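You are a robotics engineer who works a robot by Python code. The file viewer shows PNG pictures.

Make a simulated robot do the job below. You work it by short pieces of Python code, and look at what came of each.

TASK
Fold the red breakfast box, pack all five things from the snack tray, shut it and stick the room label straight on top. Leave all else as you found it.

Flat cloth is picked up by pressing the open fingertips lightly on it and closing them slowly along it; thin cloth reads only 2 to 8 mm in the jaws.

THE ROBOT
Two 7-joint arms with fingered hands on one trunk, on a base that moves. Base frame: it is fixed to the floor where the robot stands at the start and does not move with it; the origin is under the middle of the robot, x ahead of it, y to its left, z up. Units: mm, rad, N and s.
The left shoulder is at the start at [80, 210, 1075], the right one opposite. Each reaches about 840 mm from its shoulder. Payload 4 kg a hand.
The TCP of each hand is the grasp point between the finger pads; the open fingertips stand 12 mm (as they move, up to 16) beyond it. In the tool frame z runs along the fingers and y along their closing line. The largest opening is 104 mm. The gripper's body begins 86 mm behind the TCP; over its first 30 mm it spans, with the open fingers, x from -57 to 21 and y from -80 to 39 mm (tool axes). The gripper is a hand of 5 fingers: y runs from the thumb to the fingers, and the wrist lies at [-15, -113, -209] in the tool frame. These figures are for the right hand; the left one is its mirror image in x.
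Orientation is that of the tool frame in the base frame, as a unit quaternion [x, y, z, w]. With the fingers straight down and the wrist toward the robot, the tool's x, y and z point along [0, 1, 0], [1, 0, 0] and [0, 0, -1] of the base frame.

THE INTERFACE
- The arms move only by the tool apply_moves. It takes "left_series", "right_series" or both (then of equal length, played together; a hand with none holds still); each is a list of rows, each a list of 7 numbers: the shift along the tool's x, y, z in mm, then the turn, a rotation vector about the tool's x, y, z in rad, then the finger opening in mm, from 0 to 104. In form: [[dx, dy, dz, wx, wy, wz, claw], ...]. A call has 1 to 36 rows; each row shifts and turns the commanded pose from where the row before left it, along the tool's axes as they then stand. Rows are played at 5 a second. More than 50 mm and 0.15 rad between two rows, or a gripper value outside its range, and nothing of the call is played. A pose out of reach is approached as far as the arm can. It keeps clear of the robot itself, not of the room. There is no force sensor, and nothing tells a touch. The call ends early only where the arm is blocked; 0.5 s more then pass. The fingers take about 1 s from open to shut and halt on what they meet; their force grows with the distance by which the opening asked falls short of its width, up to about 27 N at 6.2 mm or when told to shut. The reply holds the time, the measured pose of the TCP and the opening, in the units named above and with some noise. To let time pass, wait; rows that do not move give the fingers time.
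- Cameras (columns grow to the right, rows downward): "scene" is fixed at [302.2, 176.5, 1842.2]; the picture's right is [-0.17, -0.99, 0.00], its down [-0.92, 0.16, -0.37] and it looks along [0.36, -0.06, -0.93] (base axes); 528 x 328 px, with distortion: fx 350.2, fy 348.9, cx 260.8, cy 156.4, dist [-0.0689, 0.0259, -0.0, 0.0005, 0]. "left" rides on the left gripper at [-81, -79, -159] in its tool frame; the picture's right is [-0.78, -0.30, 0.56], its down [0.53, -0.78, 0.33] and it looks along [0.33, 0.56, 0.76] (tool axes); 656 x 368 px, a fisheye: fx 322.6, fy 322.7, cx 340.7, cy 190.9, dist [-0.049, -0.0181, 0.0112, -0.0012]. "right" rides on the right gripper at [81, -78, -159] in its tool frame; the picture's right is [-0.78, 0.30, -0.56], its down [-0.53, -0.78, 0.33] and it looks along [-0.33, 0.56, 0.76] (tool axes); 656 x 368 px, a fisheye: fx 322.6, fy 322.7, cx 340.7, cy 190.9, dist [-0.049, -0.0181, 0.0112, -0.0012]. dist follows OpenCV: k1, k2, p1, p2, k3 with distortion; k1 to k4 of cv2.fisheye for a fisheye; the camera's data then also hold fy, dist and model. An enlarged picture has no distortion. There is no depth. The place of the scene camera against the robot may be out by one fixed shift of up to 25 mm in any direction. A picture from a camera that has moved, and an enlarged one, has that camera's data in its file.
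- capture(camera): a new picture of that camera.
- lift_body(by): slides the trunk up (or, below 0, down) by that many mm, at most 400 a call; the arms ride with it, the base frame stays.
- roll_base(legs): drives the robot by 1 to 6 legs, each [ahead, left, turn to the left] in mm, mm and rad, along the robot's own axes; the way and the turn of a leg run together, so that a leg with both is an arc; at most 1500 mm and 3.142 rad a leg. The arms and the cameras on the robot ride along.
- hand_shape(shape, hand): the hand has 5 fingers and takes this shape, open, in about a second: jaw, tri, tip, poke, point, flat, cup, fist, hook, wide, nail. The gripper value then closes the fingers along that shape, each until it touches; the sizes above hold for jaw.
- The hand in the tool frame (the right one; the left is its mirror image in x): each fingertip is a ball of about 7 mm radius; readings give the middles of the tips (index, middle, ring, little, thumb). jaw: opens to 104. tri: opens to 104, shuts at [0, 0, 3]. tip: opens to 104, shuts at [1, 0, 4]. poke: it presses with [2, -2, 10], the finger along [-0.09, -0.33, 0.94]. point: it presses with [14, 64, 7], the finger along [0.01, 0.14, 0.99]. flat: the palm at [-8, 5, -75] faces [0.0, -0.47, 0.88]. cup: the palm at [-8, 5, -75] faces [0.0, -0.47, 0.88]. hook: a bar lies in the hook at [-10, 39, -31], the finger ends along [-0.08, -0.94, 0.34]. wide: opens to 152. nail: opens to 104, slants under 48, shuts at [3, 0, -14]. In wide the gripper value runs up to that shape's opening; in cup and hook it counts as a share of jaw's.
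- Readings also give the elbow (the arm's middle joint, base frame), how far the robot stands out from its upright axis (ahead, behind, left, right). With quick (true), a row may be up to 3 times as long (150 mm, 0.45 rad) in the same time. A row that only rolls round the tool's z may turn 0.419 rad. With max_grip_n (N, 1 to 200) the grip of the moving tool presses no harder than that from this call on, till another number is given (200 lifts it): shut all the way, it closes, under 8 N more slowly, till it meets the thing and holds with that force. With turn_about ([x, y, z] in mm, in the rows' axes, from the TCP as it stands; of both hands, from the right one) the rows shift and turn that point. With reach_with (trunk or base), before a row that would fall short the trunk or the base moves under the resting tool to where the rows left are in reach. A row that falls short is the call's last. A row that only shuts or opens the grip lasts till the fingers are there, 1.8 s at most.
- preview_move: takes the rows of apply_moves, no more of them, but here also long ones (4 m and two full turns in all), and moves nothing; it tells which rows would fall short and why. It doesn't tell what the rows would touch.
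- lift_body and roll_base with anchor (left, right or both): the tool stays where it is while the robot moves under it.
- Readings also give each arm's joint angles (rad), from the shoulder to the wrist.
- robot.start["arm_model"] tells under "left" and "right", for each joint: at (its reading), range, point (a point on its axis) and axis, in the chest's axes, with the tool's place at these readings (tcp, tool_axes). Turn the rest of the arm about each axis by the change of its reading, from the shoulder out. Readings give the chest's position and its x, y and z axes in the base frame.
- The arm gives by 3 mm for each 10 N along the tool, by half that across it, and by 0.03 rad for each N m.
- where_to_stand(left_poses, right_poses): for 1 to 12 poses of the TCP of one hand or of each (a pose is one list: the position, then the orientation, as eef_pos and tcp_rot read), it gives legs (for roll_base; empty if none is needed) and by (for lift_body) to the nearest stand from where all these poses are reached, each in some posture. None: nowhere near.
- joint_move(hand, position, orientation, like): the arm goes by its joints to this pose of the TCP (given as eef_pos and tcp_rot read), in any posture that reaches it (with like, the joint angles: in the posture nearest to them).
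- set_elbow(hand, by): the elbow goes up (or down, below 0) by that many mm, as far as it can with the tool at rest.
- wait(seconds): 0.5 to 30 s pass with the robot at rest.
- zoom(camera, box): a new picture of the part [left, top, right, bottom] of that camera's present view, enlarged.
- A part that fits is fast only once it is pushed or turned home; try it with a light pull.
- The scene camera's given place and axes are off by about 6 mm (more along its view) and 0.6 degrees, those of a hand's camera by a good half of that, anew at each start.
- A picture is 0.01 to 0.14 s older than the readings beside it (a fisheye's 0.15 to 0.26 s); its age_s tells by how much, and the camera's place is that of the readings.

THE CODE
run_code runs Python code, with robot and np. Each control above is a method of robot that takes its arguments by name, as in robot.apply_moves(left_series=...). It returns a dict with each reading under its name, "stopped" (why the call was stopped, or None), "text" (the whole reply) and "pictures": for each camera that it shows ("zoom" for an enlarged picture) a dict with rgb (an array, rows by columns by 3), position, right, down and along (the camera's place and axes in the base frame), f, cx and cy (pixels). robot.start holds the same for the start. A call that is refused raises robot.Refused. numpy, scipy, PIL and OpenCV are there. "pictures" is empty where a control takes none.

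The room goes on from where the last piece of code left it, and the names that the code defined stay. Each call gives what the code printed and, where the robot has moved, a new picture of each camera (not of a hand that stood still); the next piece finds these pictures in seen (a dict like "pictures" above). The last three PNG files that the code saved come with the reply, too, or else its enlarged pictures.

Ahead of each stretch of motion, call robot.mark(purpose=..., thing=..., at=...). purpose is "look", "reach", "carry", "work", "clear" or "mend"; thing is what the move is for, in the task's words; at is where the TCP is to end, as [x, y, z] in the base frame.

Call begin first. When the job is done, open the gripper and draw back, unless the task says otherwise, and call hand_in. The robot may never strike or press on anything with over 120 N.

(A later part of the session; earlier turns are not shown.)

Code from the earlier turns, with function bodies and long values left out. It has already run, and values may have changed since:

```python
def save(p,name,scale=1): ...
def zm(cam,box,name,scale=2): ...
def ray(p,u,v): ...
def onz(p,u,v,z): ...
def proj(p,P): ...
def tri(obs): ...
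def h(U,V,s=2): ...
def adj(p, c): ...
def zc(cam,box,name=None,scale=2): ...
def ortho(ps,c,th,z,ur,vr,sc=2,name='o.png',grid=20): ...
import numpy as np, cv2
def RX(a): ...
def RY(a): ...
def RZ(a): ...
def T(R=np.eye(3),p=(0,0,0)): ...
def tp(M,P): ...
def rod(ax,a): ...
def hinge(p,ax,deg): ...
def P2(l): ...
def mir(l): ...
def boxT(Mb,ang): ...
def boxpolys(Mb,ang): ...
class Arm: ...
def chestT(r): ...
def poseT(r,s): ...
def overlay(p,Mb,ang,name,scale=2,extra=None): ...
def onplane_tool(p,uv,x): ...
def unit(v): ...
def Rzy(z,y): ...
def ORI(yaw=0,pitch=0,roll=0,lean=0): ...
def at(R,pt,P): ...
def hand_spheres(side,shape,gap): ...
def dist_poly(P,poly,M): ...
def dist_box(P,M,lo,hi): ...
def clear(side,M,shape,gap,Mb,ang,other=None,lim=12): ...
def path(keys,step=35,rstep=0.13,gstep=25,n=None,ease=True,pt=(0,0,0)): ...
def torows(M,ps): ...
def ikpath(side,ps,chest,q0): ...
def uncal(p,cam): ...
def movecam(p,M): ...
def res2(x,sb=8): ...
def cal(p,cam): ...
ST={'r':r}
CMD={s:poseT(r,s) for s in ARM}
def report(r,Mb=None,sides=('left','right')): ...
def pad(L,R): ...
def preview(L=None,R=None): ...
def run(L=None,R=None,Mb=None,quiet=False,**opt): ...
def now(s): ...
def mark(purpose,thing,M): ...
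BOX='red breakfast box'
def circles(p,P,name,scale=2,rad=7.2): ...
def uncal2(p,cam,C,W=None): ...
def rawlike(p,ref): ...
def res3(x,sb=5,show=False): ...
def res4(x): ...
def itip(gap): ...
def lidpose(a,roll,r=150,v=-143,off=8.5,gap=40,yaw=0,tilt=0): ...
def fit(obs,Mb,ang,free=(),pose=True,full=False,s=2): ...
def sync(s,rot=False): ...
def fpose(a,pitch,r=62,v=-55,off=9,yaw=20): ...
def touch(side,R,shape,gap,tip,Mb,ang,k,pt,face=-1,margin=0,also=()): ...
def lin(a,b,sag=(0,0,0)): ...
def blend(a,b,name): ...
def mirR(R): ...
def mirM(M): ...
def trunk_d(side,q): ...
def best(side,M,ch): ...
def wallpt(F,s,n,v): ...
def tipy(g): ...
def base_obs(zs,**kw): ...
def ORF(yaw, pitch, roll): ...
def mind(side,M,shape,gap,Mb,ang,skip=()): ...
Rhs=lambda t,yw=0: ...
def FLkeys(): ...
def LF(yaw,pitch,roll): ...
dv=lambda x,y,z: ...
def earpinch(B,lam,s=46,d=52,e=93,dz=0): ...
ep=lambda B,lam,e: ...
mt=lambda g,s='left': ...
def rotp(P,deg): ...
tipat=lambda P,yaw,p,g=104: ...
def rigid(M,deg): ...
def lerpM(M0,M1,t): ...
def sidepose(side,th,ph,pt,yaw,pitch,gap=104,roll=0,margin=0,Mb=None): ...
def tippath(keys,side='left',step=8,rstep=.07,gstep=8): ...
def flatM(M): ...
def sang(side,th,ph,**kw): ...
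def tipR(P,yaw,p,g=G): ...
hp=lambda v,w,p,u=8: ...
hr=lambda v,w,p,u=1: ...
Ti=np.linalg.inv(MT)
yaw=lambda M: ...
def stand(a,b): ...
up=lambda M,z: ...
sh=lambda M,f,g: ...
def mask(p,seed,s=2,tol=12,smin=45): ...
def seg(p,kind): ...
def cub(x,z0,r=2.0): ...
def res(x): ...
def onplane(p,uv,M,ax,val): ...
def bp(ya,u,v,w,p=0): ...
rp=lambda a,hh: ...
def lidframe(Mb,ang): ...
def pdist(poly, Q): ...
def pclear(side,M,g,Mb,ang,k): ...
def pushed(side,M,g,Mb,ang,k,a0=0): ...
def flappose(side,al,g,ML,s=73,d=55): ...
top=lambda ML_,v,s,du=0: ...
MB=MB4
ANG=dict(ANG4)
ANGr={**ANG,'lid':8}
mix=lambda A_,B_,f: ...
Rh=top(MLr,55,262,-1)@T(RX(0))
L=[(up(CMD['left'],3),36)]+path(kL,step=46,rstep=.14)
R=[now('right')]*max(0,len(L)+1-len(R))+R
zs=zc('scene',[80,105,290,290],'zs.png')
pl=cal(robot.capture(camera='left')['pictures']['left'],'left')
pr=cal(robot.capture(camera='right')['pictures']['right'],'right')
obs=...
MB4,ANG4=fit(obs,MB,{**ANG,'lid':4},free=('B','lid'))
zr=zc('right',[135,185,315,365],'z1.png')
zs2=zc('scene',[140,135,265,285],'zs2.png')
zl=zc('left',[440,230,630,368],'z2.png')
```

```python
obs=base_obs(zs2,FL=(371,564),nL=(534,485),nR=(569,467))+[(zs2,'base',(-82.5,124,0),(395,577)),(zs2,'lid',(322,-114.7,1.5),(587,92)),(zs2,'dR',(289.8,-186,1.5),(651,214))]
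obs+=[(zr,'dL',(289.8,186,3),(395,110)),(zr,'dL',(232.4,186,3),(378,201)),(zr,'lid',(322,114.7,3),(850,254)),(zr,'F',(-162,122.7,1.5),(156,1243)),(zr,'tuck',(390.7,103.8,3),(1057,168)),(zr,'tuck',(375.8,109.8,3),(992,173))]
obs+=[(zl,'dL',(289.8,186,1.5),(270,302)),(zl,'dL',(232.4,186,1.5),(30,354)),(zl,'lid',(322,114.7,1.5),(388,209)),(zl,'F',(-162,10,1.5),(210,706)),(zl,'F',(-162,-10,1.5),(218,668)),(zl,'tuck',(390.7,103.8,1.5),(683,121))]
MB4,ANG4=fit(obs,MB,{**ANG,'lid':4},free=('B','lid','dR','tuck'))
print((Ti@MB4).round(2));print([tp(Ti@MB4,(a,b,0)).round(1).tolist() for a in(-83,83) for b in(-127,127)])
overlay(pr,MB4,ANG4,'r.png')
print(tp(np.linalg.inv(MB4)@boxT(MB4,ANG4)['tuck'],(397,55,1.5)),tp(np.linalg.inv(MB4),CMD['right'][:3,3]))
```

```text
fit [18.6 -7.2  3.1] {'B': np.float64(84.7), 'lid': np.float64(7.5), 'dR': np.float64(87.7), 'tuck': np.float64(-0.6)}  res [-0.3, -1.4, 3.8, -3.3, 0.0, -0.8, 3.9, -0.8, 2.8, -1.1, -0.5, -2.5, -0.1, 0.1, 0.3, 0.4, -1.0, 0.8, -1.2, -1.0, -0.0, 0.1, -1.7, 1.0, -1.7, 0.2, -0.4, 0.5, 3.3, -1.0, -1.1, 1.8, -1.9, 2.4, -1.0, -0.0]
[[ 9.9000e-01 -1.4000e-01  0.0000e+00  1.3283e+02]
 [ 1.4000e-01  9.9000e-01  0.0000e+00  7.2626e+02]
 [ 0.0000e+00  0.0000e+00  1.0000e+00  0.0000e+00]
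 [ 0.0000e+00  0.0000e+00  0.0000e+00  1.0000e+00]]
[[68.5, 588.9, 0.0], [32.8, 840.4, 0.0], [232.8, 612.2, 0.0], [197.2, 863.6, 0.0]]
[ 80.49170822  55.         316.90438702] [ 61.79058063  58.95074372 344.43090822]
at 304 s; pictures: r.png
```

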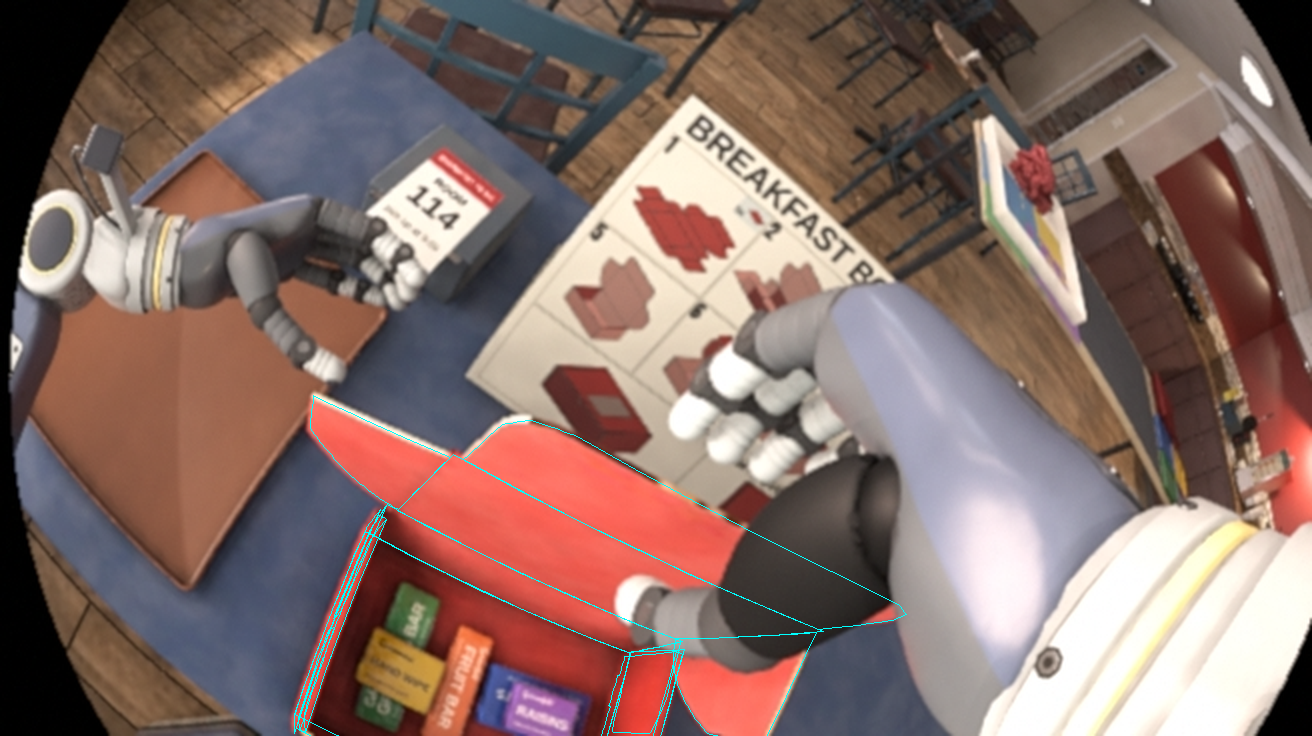

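```python
MB=MB4;Mi=np.linalg.inv(MB);ANG=dict(ANG4);ANG['tuck']=0;ANG['dR']=86
Pt=bp(0,96,56,260,1)
keys=[now('right'),(bp(0,78,56,322,2),46),(bp(0,86,56,285,1.5),36,25),(Pt,22,18)]
R=path(keys,step=30)
for M,g in R: print(tp(Mi,M[:3,3]).round(0),round(g),clear('right',M,'jaw',g,MB,ANG,lim=12,other=('left',CMD['left'],'jaw',70)))
print(pclear('left',CMD['left'],70,MB,ANG,'dL'))
R+=[(Pt,0)]
mark('reach',BOX,Pt)
r=run(R=R,Mb=MB)
r=robot.wait(seconds=0.5);ST['r']=r;report(r,MB,['right'])
zs2=zc('scene',[130,135,265,285],'zs2.png')
zl=zc('left',[400,210,630,368],'z2.png')
zr=zc('right',[95,130,345,368],'z1.png')
```

```text
[ 72.  57. 333.] 47 []
[ 82.  56. 308.] 42 []
[ 86.  56. 285.] 36 [('tuck', 'ttip', 11.6)]
[ 92.  56. 267.] 27 [('tuck', 'ttip', 1.4)]
[ 96.  56. 260.] 22 [('lid', 'ttip', 7.1), ('tuck', 'ttip', -4.1)]
(np.float64(31.22486408056456), 'ttip', array([232.22637124, 189.12629695, -39.89174441]))
right tcp [ 93.5  56.  260.8] err [-2.5 -0.   0.8] [-0.002  0.001  0.003] gap 0.0 q [ 0.15  1.78 -1.2   1.25  1.12 -1.58  0.88]
    tips tool [[7.8, 4.8, 4.6], [-10.3, 3.7, 3.2], [-26.7, 4.1, 0.0], [-42.1, 3.1, -11.9], [1.3, -5.7, 1.5]] 
    tips [[98.3, 63.8, 256.3], [97.3, 45.7, 257.7], [97.7, 29.3, 260.9], [96.5, 13.9, 272.8], [87.8, 57.3, 259.2]]
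t 307.4 stopped None chest [33.2, 305.4, 1075.3]
right tcp [ 93.4  56.1 260.8] err [-2.6  0.1  0.8] [-0.002  0.001  0.003] gap 0.0 q [ 0.15  1.78 -1.2   1.25  1.12 -1.58  0.88]
    tips tool [[7.8, 4.8, 4.6], [-10.3, 3.7, 3.2], [-28.0, 3.4, 0.2], [-42.1, 3.1, -11.9], [1.3, -5.7, 1.5]] 
    tips [[98.3, 63.9, 256.3], [97.2, 45.8, 257.7], [96.9, 28.1, 260.7], [96.5, 14.1, 272.8], [87.7, 57.4, 259.2]]
t 307.9 stopped None chest [33.2, 305.4, 1075.3]
at 308 s; pictures: scene, right, zs2.png, z2.png, z1.png
```

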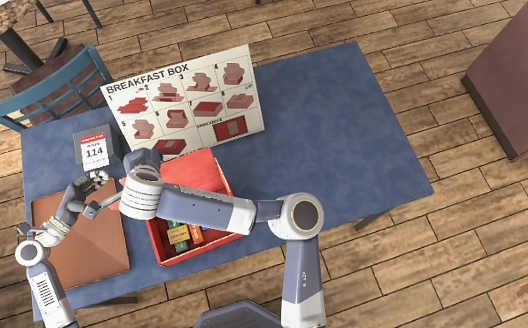

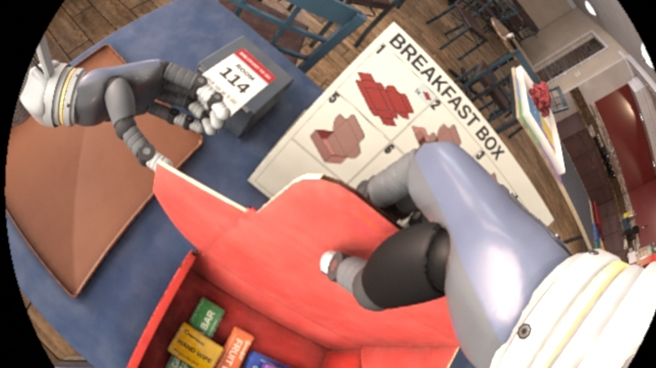

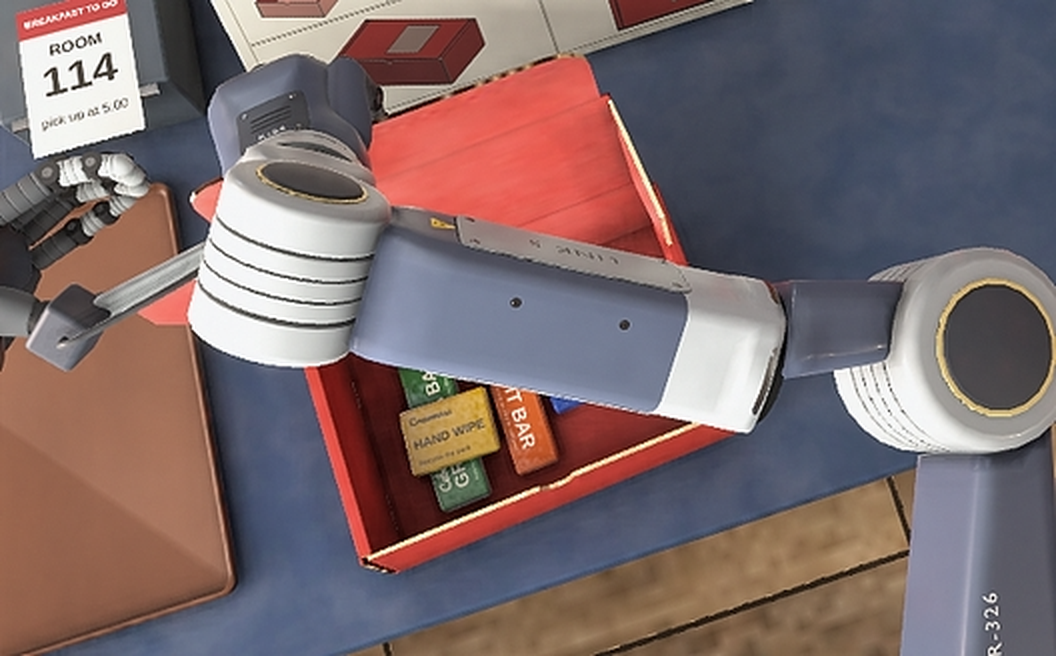

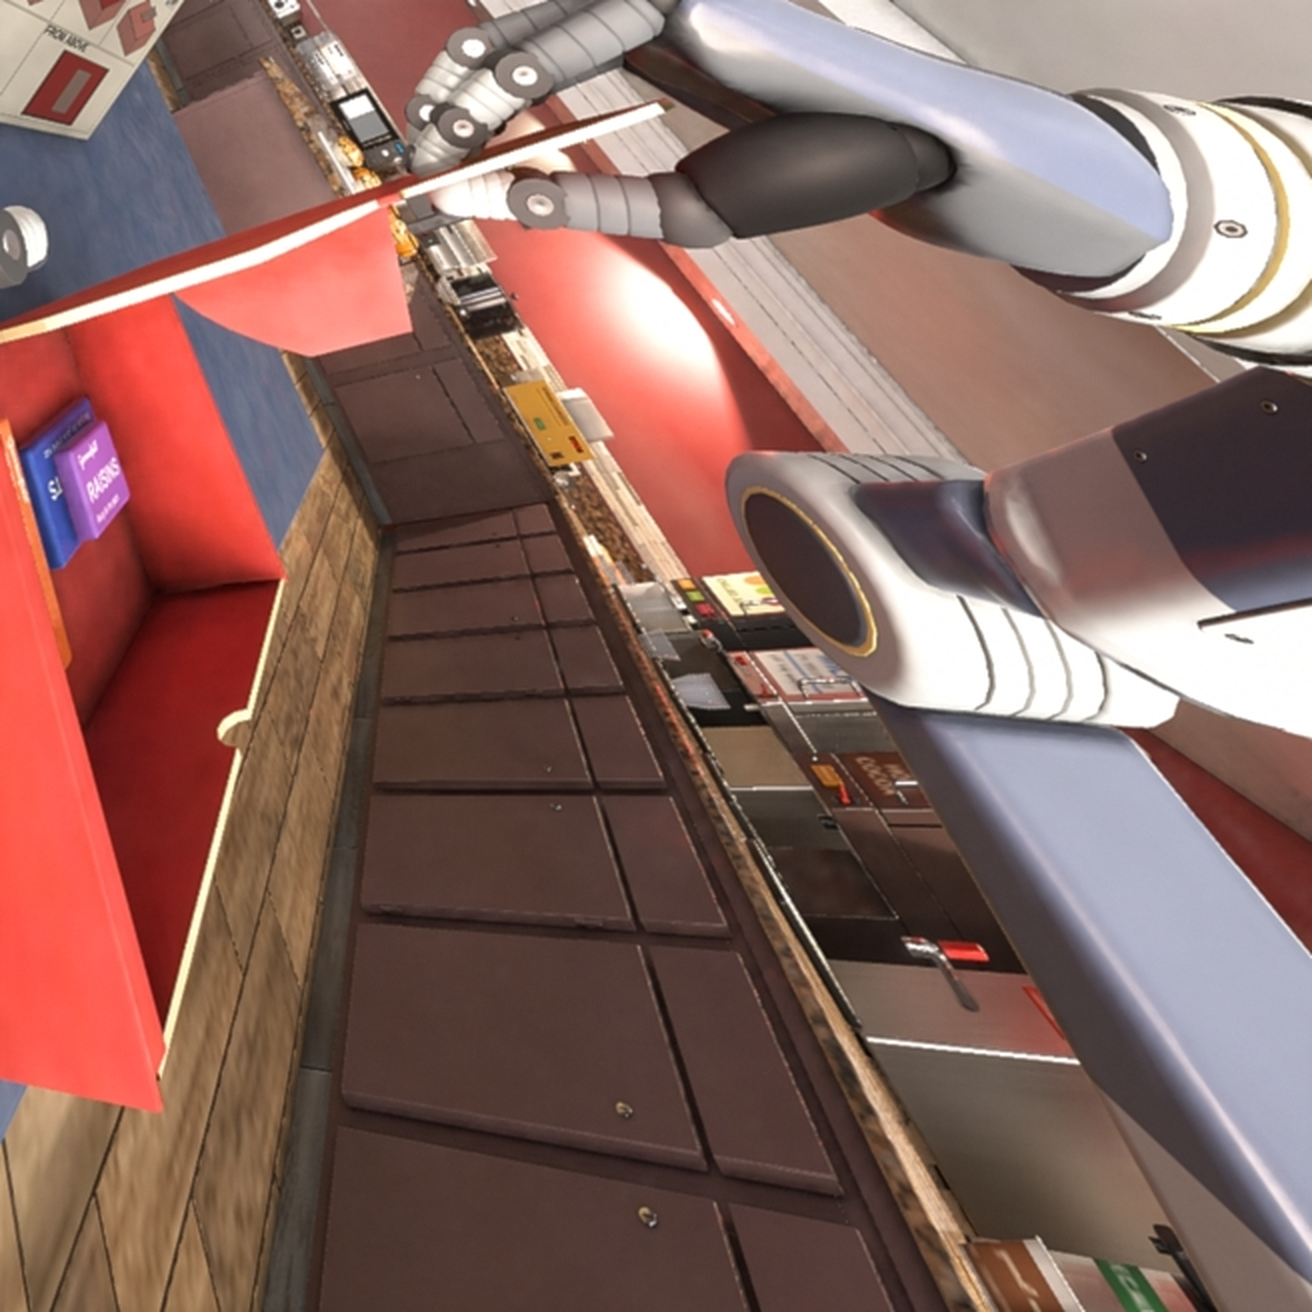

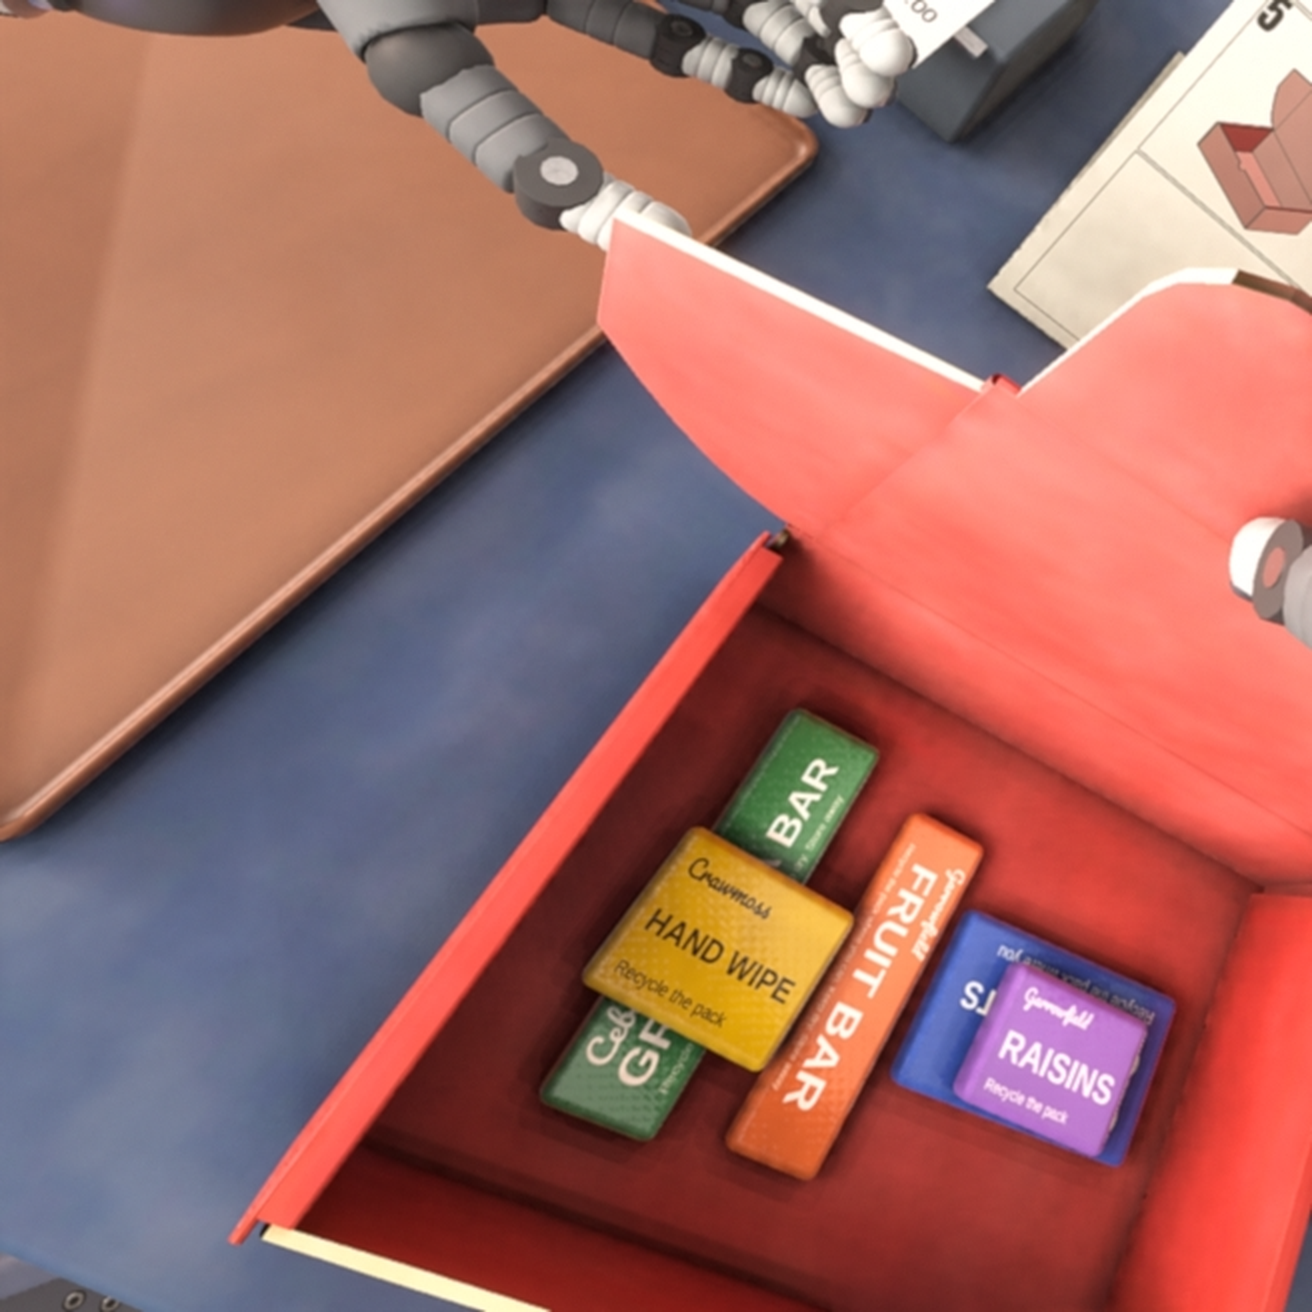

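```python
obs=base_obs(zs2,FL=(369,559),nL=(540,487),nR=(577,472))+[(zs2,'base',(-82.5,124,0),(393,573)),(zs2,'lid',(322,-114.7,1.5),(608,95)),(zs2,'dR',(289.8,-186,1.5),(666,224))]
obs+=[(zr,'dL',(289.8,186,3),(614,221)),(zr,'dL',(232.4,186,3),(597,322)),(zr,'lid',(322,114.7,3),(995,385)),(zr,'F',(-162,122.7,1.5),(265,1231)),(zr,'tuck',(390.7,103.8,3),(1232,284))]
obs+=[(zl,'dR',(289.8,-186,3),(411,332)),(zl,'dR',(232.4,-186,3),(315,356)),(zl,'lid',(322,114.7,1.5),(390,198)),(zl,'F',(-162,10,1.5),(240,748)),(zl,'F',(-162,-10,1.5),(250,712)),(zl,'tuck',(390.7,103.8,1.5),(661,107))]
MB4,ANG4=fit(obs,MB,{**ANG,'lid':2},free=('B','lid','dR','tuck'))
print((Ti@MB4).round(2))
MB=MB4;Mi=np.linalg.inv(MB);ANG=dict(ANG4);ML=lidframe(MB,ANG)
print(tp(Mi,CMD['left'][:3,3]).round(0),pclear('left',CMD['left'],70,MB,ANG,'dL'))
seq=((-7,60),(2,60),(12,60),(23,60),(35,60),(47,60),(59,59),(71,58))
L=[(flappose('left',al,70,ML,d=d,s=75),70) for al,d in seq]
L=[(lerpM(CMD['left'],L[0][0],.5),70)]+L
a=0
for M,g in L:
    a,nm,Q,d=pushed('left',M,g,MB,ANG,'dL',a);print(tp(Mi,M[:3,3]).round(0),a,nm,[c for c in clear('left',M,'jaw',g,MB,{**ANG,'dL':a},lim=20,other=('right',CMD['right'],'jaw',3)) if c[0]!='dL'])
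R=[(up(CMD['right'],-1.5),0)]+[(up(CMD['right'],-3.5),0)]*(len(L)-1)
preview(L=L,R=R)
```

```text
fit [ 0.1  6.7 -3.7] {'B': np.float64(85.6), 'lid': np.float64(4.1), 'dR': np.float64(87.3), 'tuck': np.float64(0.3)}  res [1.1, -1.0, 2.6, -0.1, -1.9, 1.7, 6.4, -0.9, 3.0, -0.8, -0.2, -4.2, -0.2, -0.2, -0.2, 0.9, -0.8, 0.4, -0.1, -1.8, -0.7, 0.1, 0.2, -0.9, -4.0, 1.4, 3.5, -0.5, -1.1, 0.5, -2.1, 1.6, -0.5, 0.2]
[[ 1.0000e+00 -8.0000e-02  0.0000e+00  1.3196e+02]
 [ 8.0000e-02  1.0000e+00  0.0000e+00  7.3289e+02]
 [ 0.0000e+00  0.0000e+00  1.0000e+00  0.0000e+00]
 [ 0.0000e+00  0.0000e+00  0.0000e+00  1.0000e+00]]
[156. 189. 151.] (np.float64(17.346859583995553), 'ttip', array([233.769324  , 190.24978549, -25.76570452]))
[151. 183. 154.] 0 t2 []
[146. 176. 157.] 0 t2 []
[137. 177. 158.] 3.0 t2 []
[126. 178. 158.] 12.0 ttip []
[115. 176. 158.] 24.0 ttip []
[103. 171. 158.] 36.0 ttip []
[ 92. 165. 158.] 48.0 ttip []
[ 84. 155. 158.] 60.0 ttip []
[ 78. 144. 158.] 72.0 ttip []
9 rows: every row is in reach
left fingertips at the last pose, as now bent (base frame): [[610.0, 485.0, 944.0], [609.0, 485.0, 927.0], [609.0, 488.0, 910.0], [608.0, 502.0, 895.0], [526.0, 468.0, 938.0]]
right fingertips at the last pose, as now bent (base frame): [[604.0, 403.0, 1033.0], [608.0, 386.0, 1034.0], [613.0, 369.0, 1037.0], [616.0, 355.0, 1049.0], [594.0, 393.0, 1034.0]]
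at 308 s; pictures: scene
```

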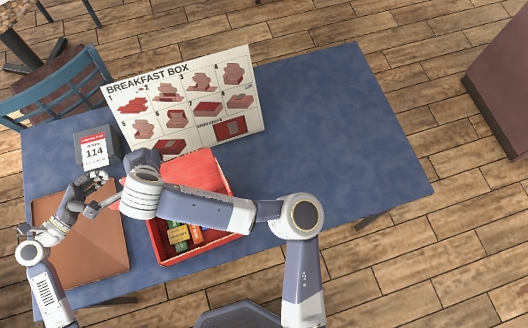

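```python
ANG['lid']-=1.8;ML=lidframe(MB,ANG)
L=[(flappose('left',al,70,ML,d=d,s=75),70) for al,d in seq]
L=[(lerpM(CMD['left'],L[0][0],.5),70)]+L
R=[(dv(3,0,-1.5)@CMD['right'],0)]+[(dv(5.5,0,-3.5)@CMD['right'],0)]*(len(L)-1)
mark('work',BOX,L[-1][0])
r=run(L=L,R=R,Mb=ML)
zs2=zc('scene',[130,135,265,285],'zs2.png')
pl=cal(robot.capture(camera='left')['pictures']['left'],'left');overlay(pl,MB,{**ANG,'dL':71},'l.png')
zr=zc('right',[95,130,345,368]);overlay(zr,MB,{**ANG,'dL':71},'z1.png')
```

```text
left tcp [-11.1 148.6  75.7] err [-1.5  4.2  0.7] [ 0.     0.002 -0.006] gap 70.5 q [ 0.72  0.43 -0.58  1.6   1.52 -1.    0.51]
    tips tool [[-6.1, 41.6, 4.1], [11.4, 42.1, 4.0], [28.2, 42.0, 0.9], [42.8, 43.7, -12.8], [-0.5, -43.8, 3.0]] 
    tips [[30.5, 144.3, 81.7], [30.9, 144.4, 64.2], [30.8, 147.5, 47.4], [32.5, 161.2, 32.8], [-54.9, 145.9, 76.3]]
right tcp [  2.1  56.2 176.9] err [-1.9  0.8  2.9] [-0.001 -0.001  0.005] gap 0.0 q [ 0.15  1.78 -1.22  1.23  1.12 -1.56  0.87]
    tips tool [[8.2, 5.4, 2.5], [-10.3, 3.7, 3.2], [-27.7, 3.2, -0.4], [-42.1, 3.1, -11.9], [1.3, -5.7, 1.5]] 
    tips [[7.1, 64.8, 174.6], [6.7, 46.2, 173.9], [7.3, 28.8, 177.5], [7.5, 14.4, 189.1], [-3.5, 57.1, 175.0]]
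t 310.9 stopped None chest [30.7, 306.9, 1078.3]
at 311 s; pictures: scene, right, left, zs2.png, l.png, z1.png
```

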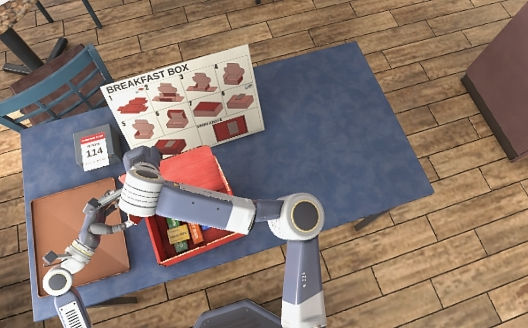

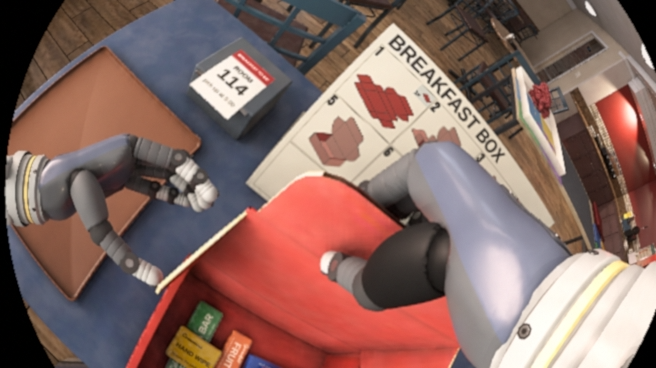

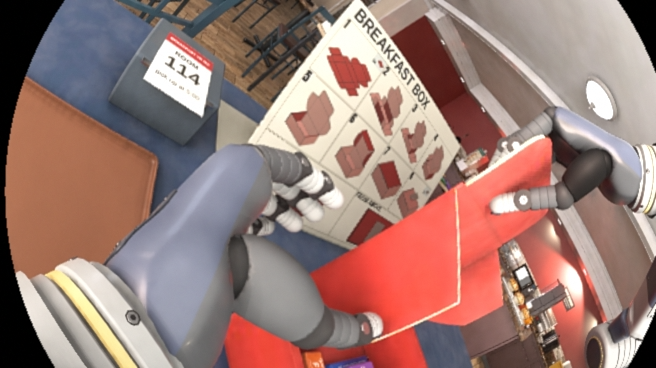

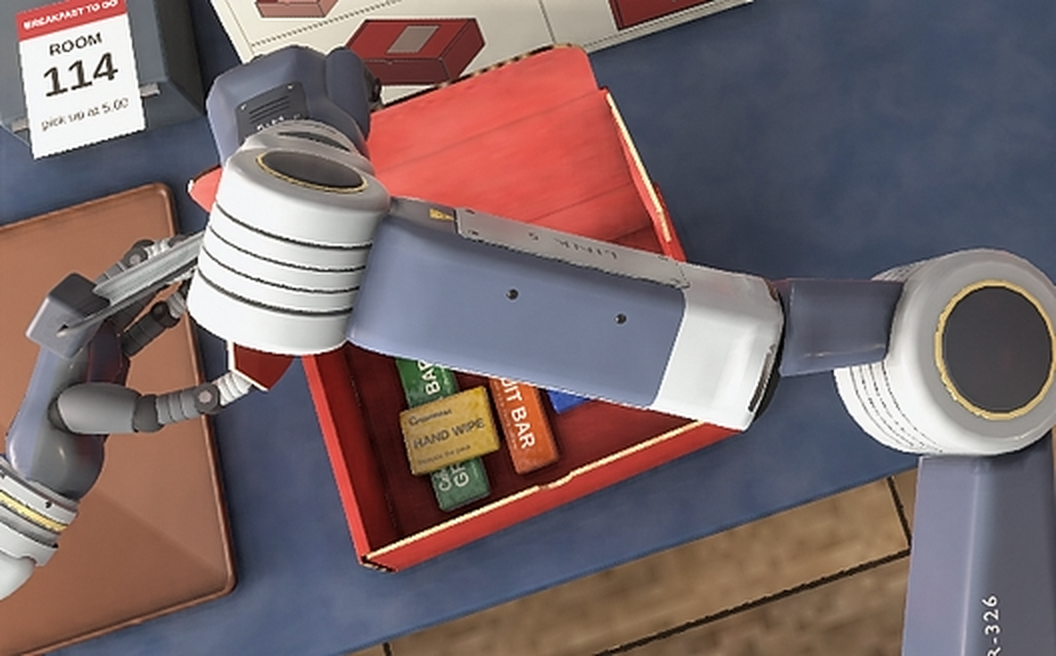

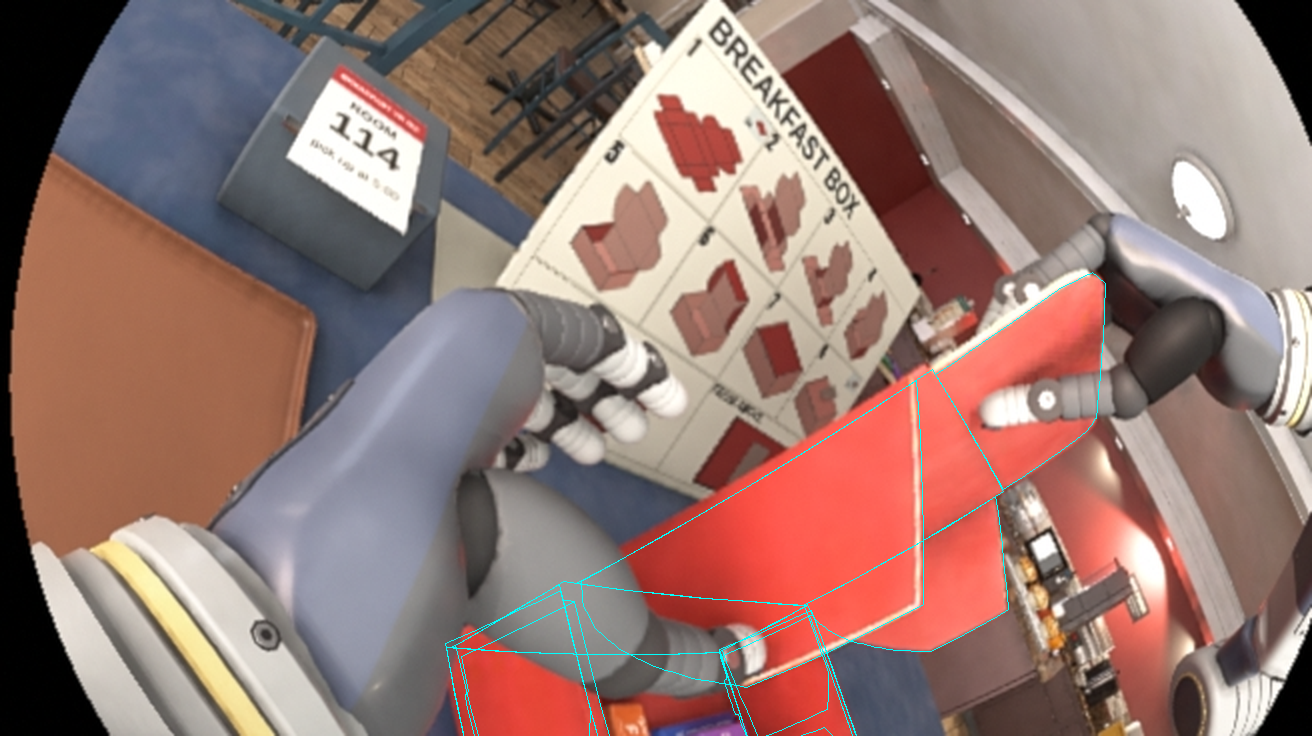

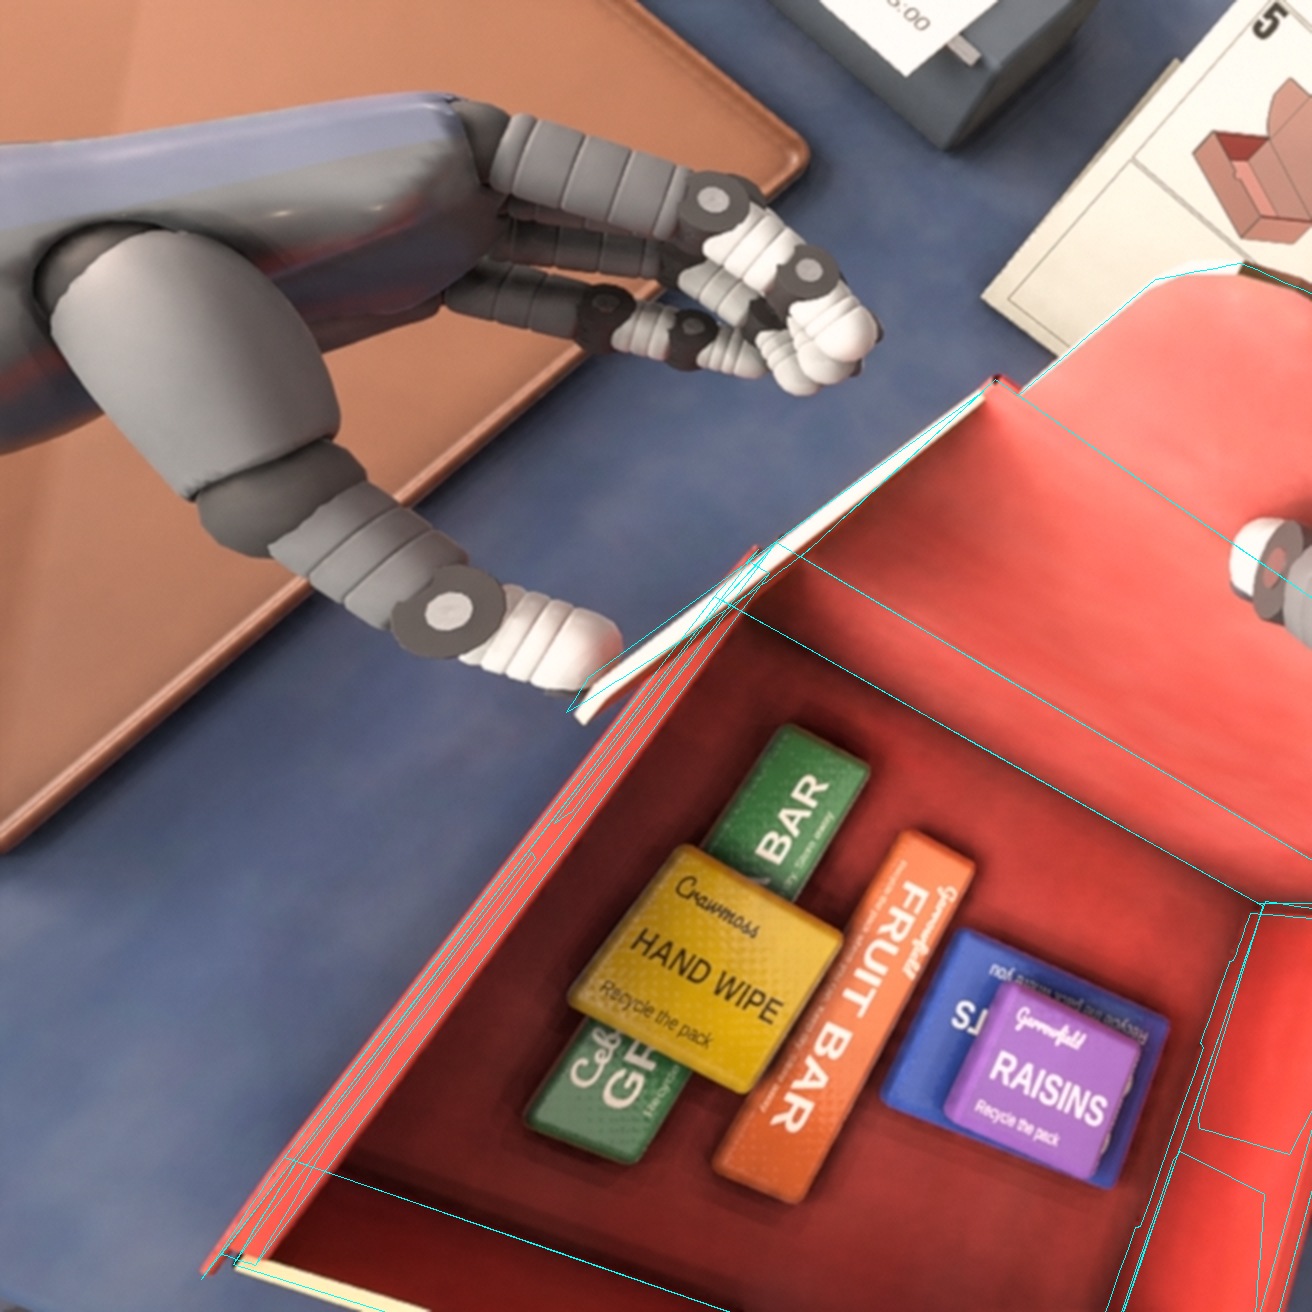

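```python
zlabF=zc('left',[105,15,230,150],'z2.png')
seq=((80,70,55,77),(91,70,54,80),(103,66,53,83),(116,60,53,86),(128,52,53,88),(140,43,53,90),(151,34,53,90),(160,26,53,90),(168,18,53,90))
L=[(flappose('left',al,g,ML,d=d,s=s_),g) for al,g,d,s_ in seq]
a=72
for M,g in L:
    a,nm,Q,d=pushed('left',M,g,MB,ANG,'dL',a);print(tp(Mi,M[:3,3]).round(0),a,nm,[c for c in clear('left',M,'jaw',g,MB,{**ANG,'dL':a},lim=25,other=('right',CMD['right'],'jaw',3)) if c[0] not in('dL','B','eBL','oL','sL','iL')])
preview(L=L)
mark('work',BOX,L[-1][0])
r=run(L=L,Mb=ML,quiet=True)
r=robot.wait(seconds=0.5);ST['r']=r;report(r,ML)
pl=cal(robot.capture(camera='left')['pictures']['left'],'left');overlay(pl,MB,{**ANG,'dL':171},'l.png')
zr=zc('right',[95,130,345,368]);overlay(zr,MB,{**ANG,'dL':171},'z1.png')
```

```text
[ 80. 135. 160.] 81.0 ttip []
[ 79. 125. 163.] 91.5 ttip [('lid', 'itip', 21.9)]
[ 77. 114. 166.] 103.5 ttip [('lid', 'i2', 16.4)]
[ 76. 102. 169.] 117.0 ttip [('lid', 'i1', 12.0)]
[ 77.  92. 171.] 129.0 ttip [('lid', 'l2', 9.1)]
[ 79.  82. 173.] 141.0 ttip [('lid', 'l1', 6.8)]
[ 82.  75. 173.] 151.5 ttip [('lid', 'itip', 6.0)]
[ 85.  70. 173.] 160.5 ttip [('lid', 'itip', 5.1)]
[ 87.  67. 173.] 168.0 ttip [('lid', 'itip', 3.9)]
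9 rows: every row is in reach
left fingertips at the last pose, as now bent (base frame): [[635.0, 411.0, 958.0], [634.0, 411.0, 941.0], [633.0, 414.0, 924.0], [631.0, 428.0, 909.0], [551.0, 395.0, 955.0]]
left tcp [-5.3 67.3 89.6] err [-2.   0.1 -0.4] [ 0.002 -0.002 -0.004] gap 28.5 q [ 0.56  0.47 -0.65  1.63  1.36 -0.78  0.68]
    tips tool [[-6.0, 20.1, 2.7], [11.2, 20.2, 4.1], [28.6, 17.3, 0.6], [43.5, 19.2, -13.1], [0.6, -19.2, 1.5]] 
    tips [[14.8, 64.5, 95.6], [14.9, 63.1, 78.4], [12.0, 66.7, 61.0], [14.0, 80.4, 46.2], [-24.5, 65.8, 89.0]]
right tcp [  2.5  55.8 176.8] err [-1.6  0.4  2.8] [-0.001 -0.001  0.006] gap 0.0 q [ 0.14  1.78 -1.22  1.22  1.12 -1.56  0.87]
    tips tool [[7.1, 5.1, 4.4], [-10.6, 3.7, 2.6], [-27.7, 3.2, -0.4], [-42.7, 1.9, -11.7], [1.3, -5.7, 1.5]] 
    tips [[7.3, 63.3, 172.6], [7.1, 45.5, 174.4], [7.6, 28.4, 177.5], [6.8, 13.4, 188.7], [-3.2, 56.7, 174.9]]
t 313.8 stopped None chest [31.1, 305.8, 1076.2]
at 314 s; pictures: scene, left, z2.png, l.png, z1.png
```

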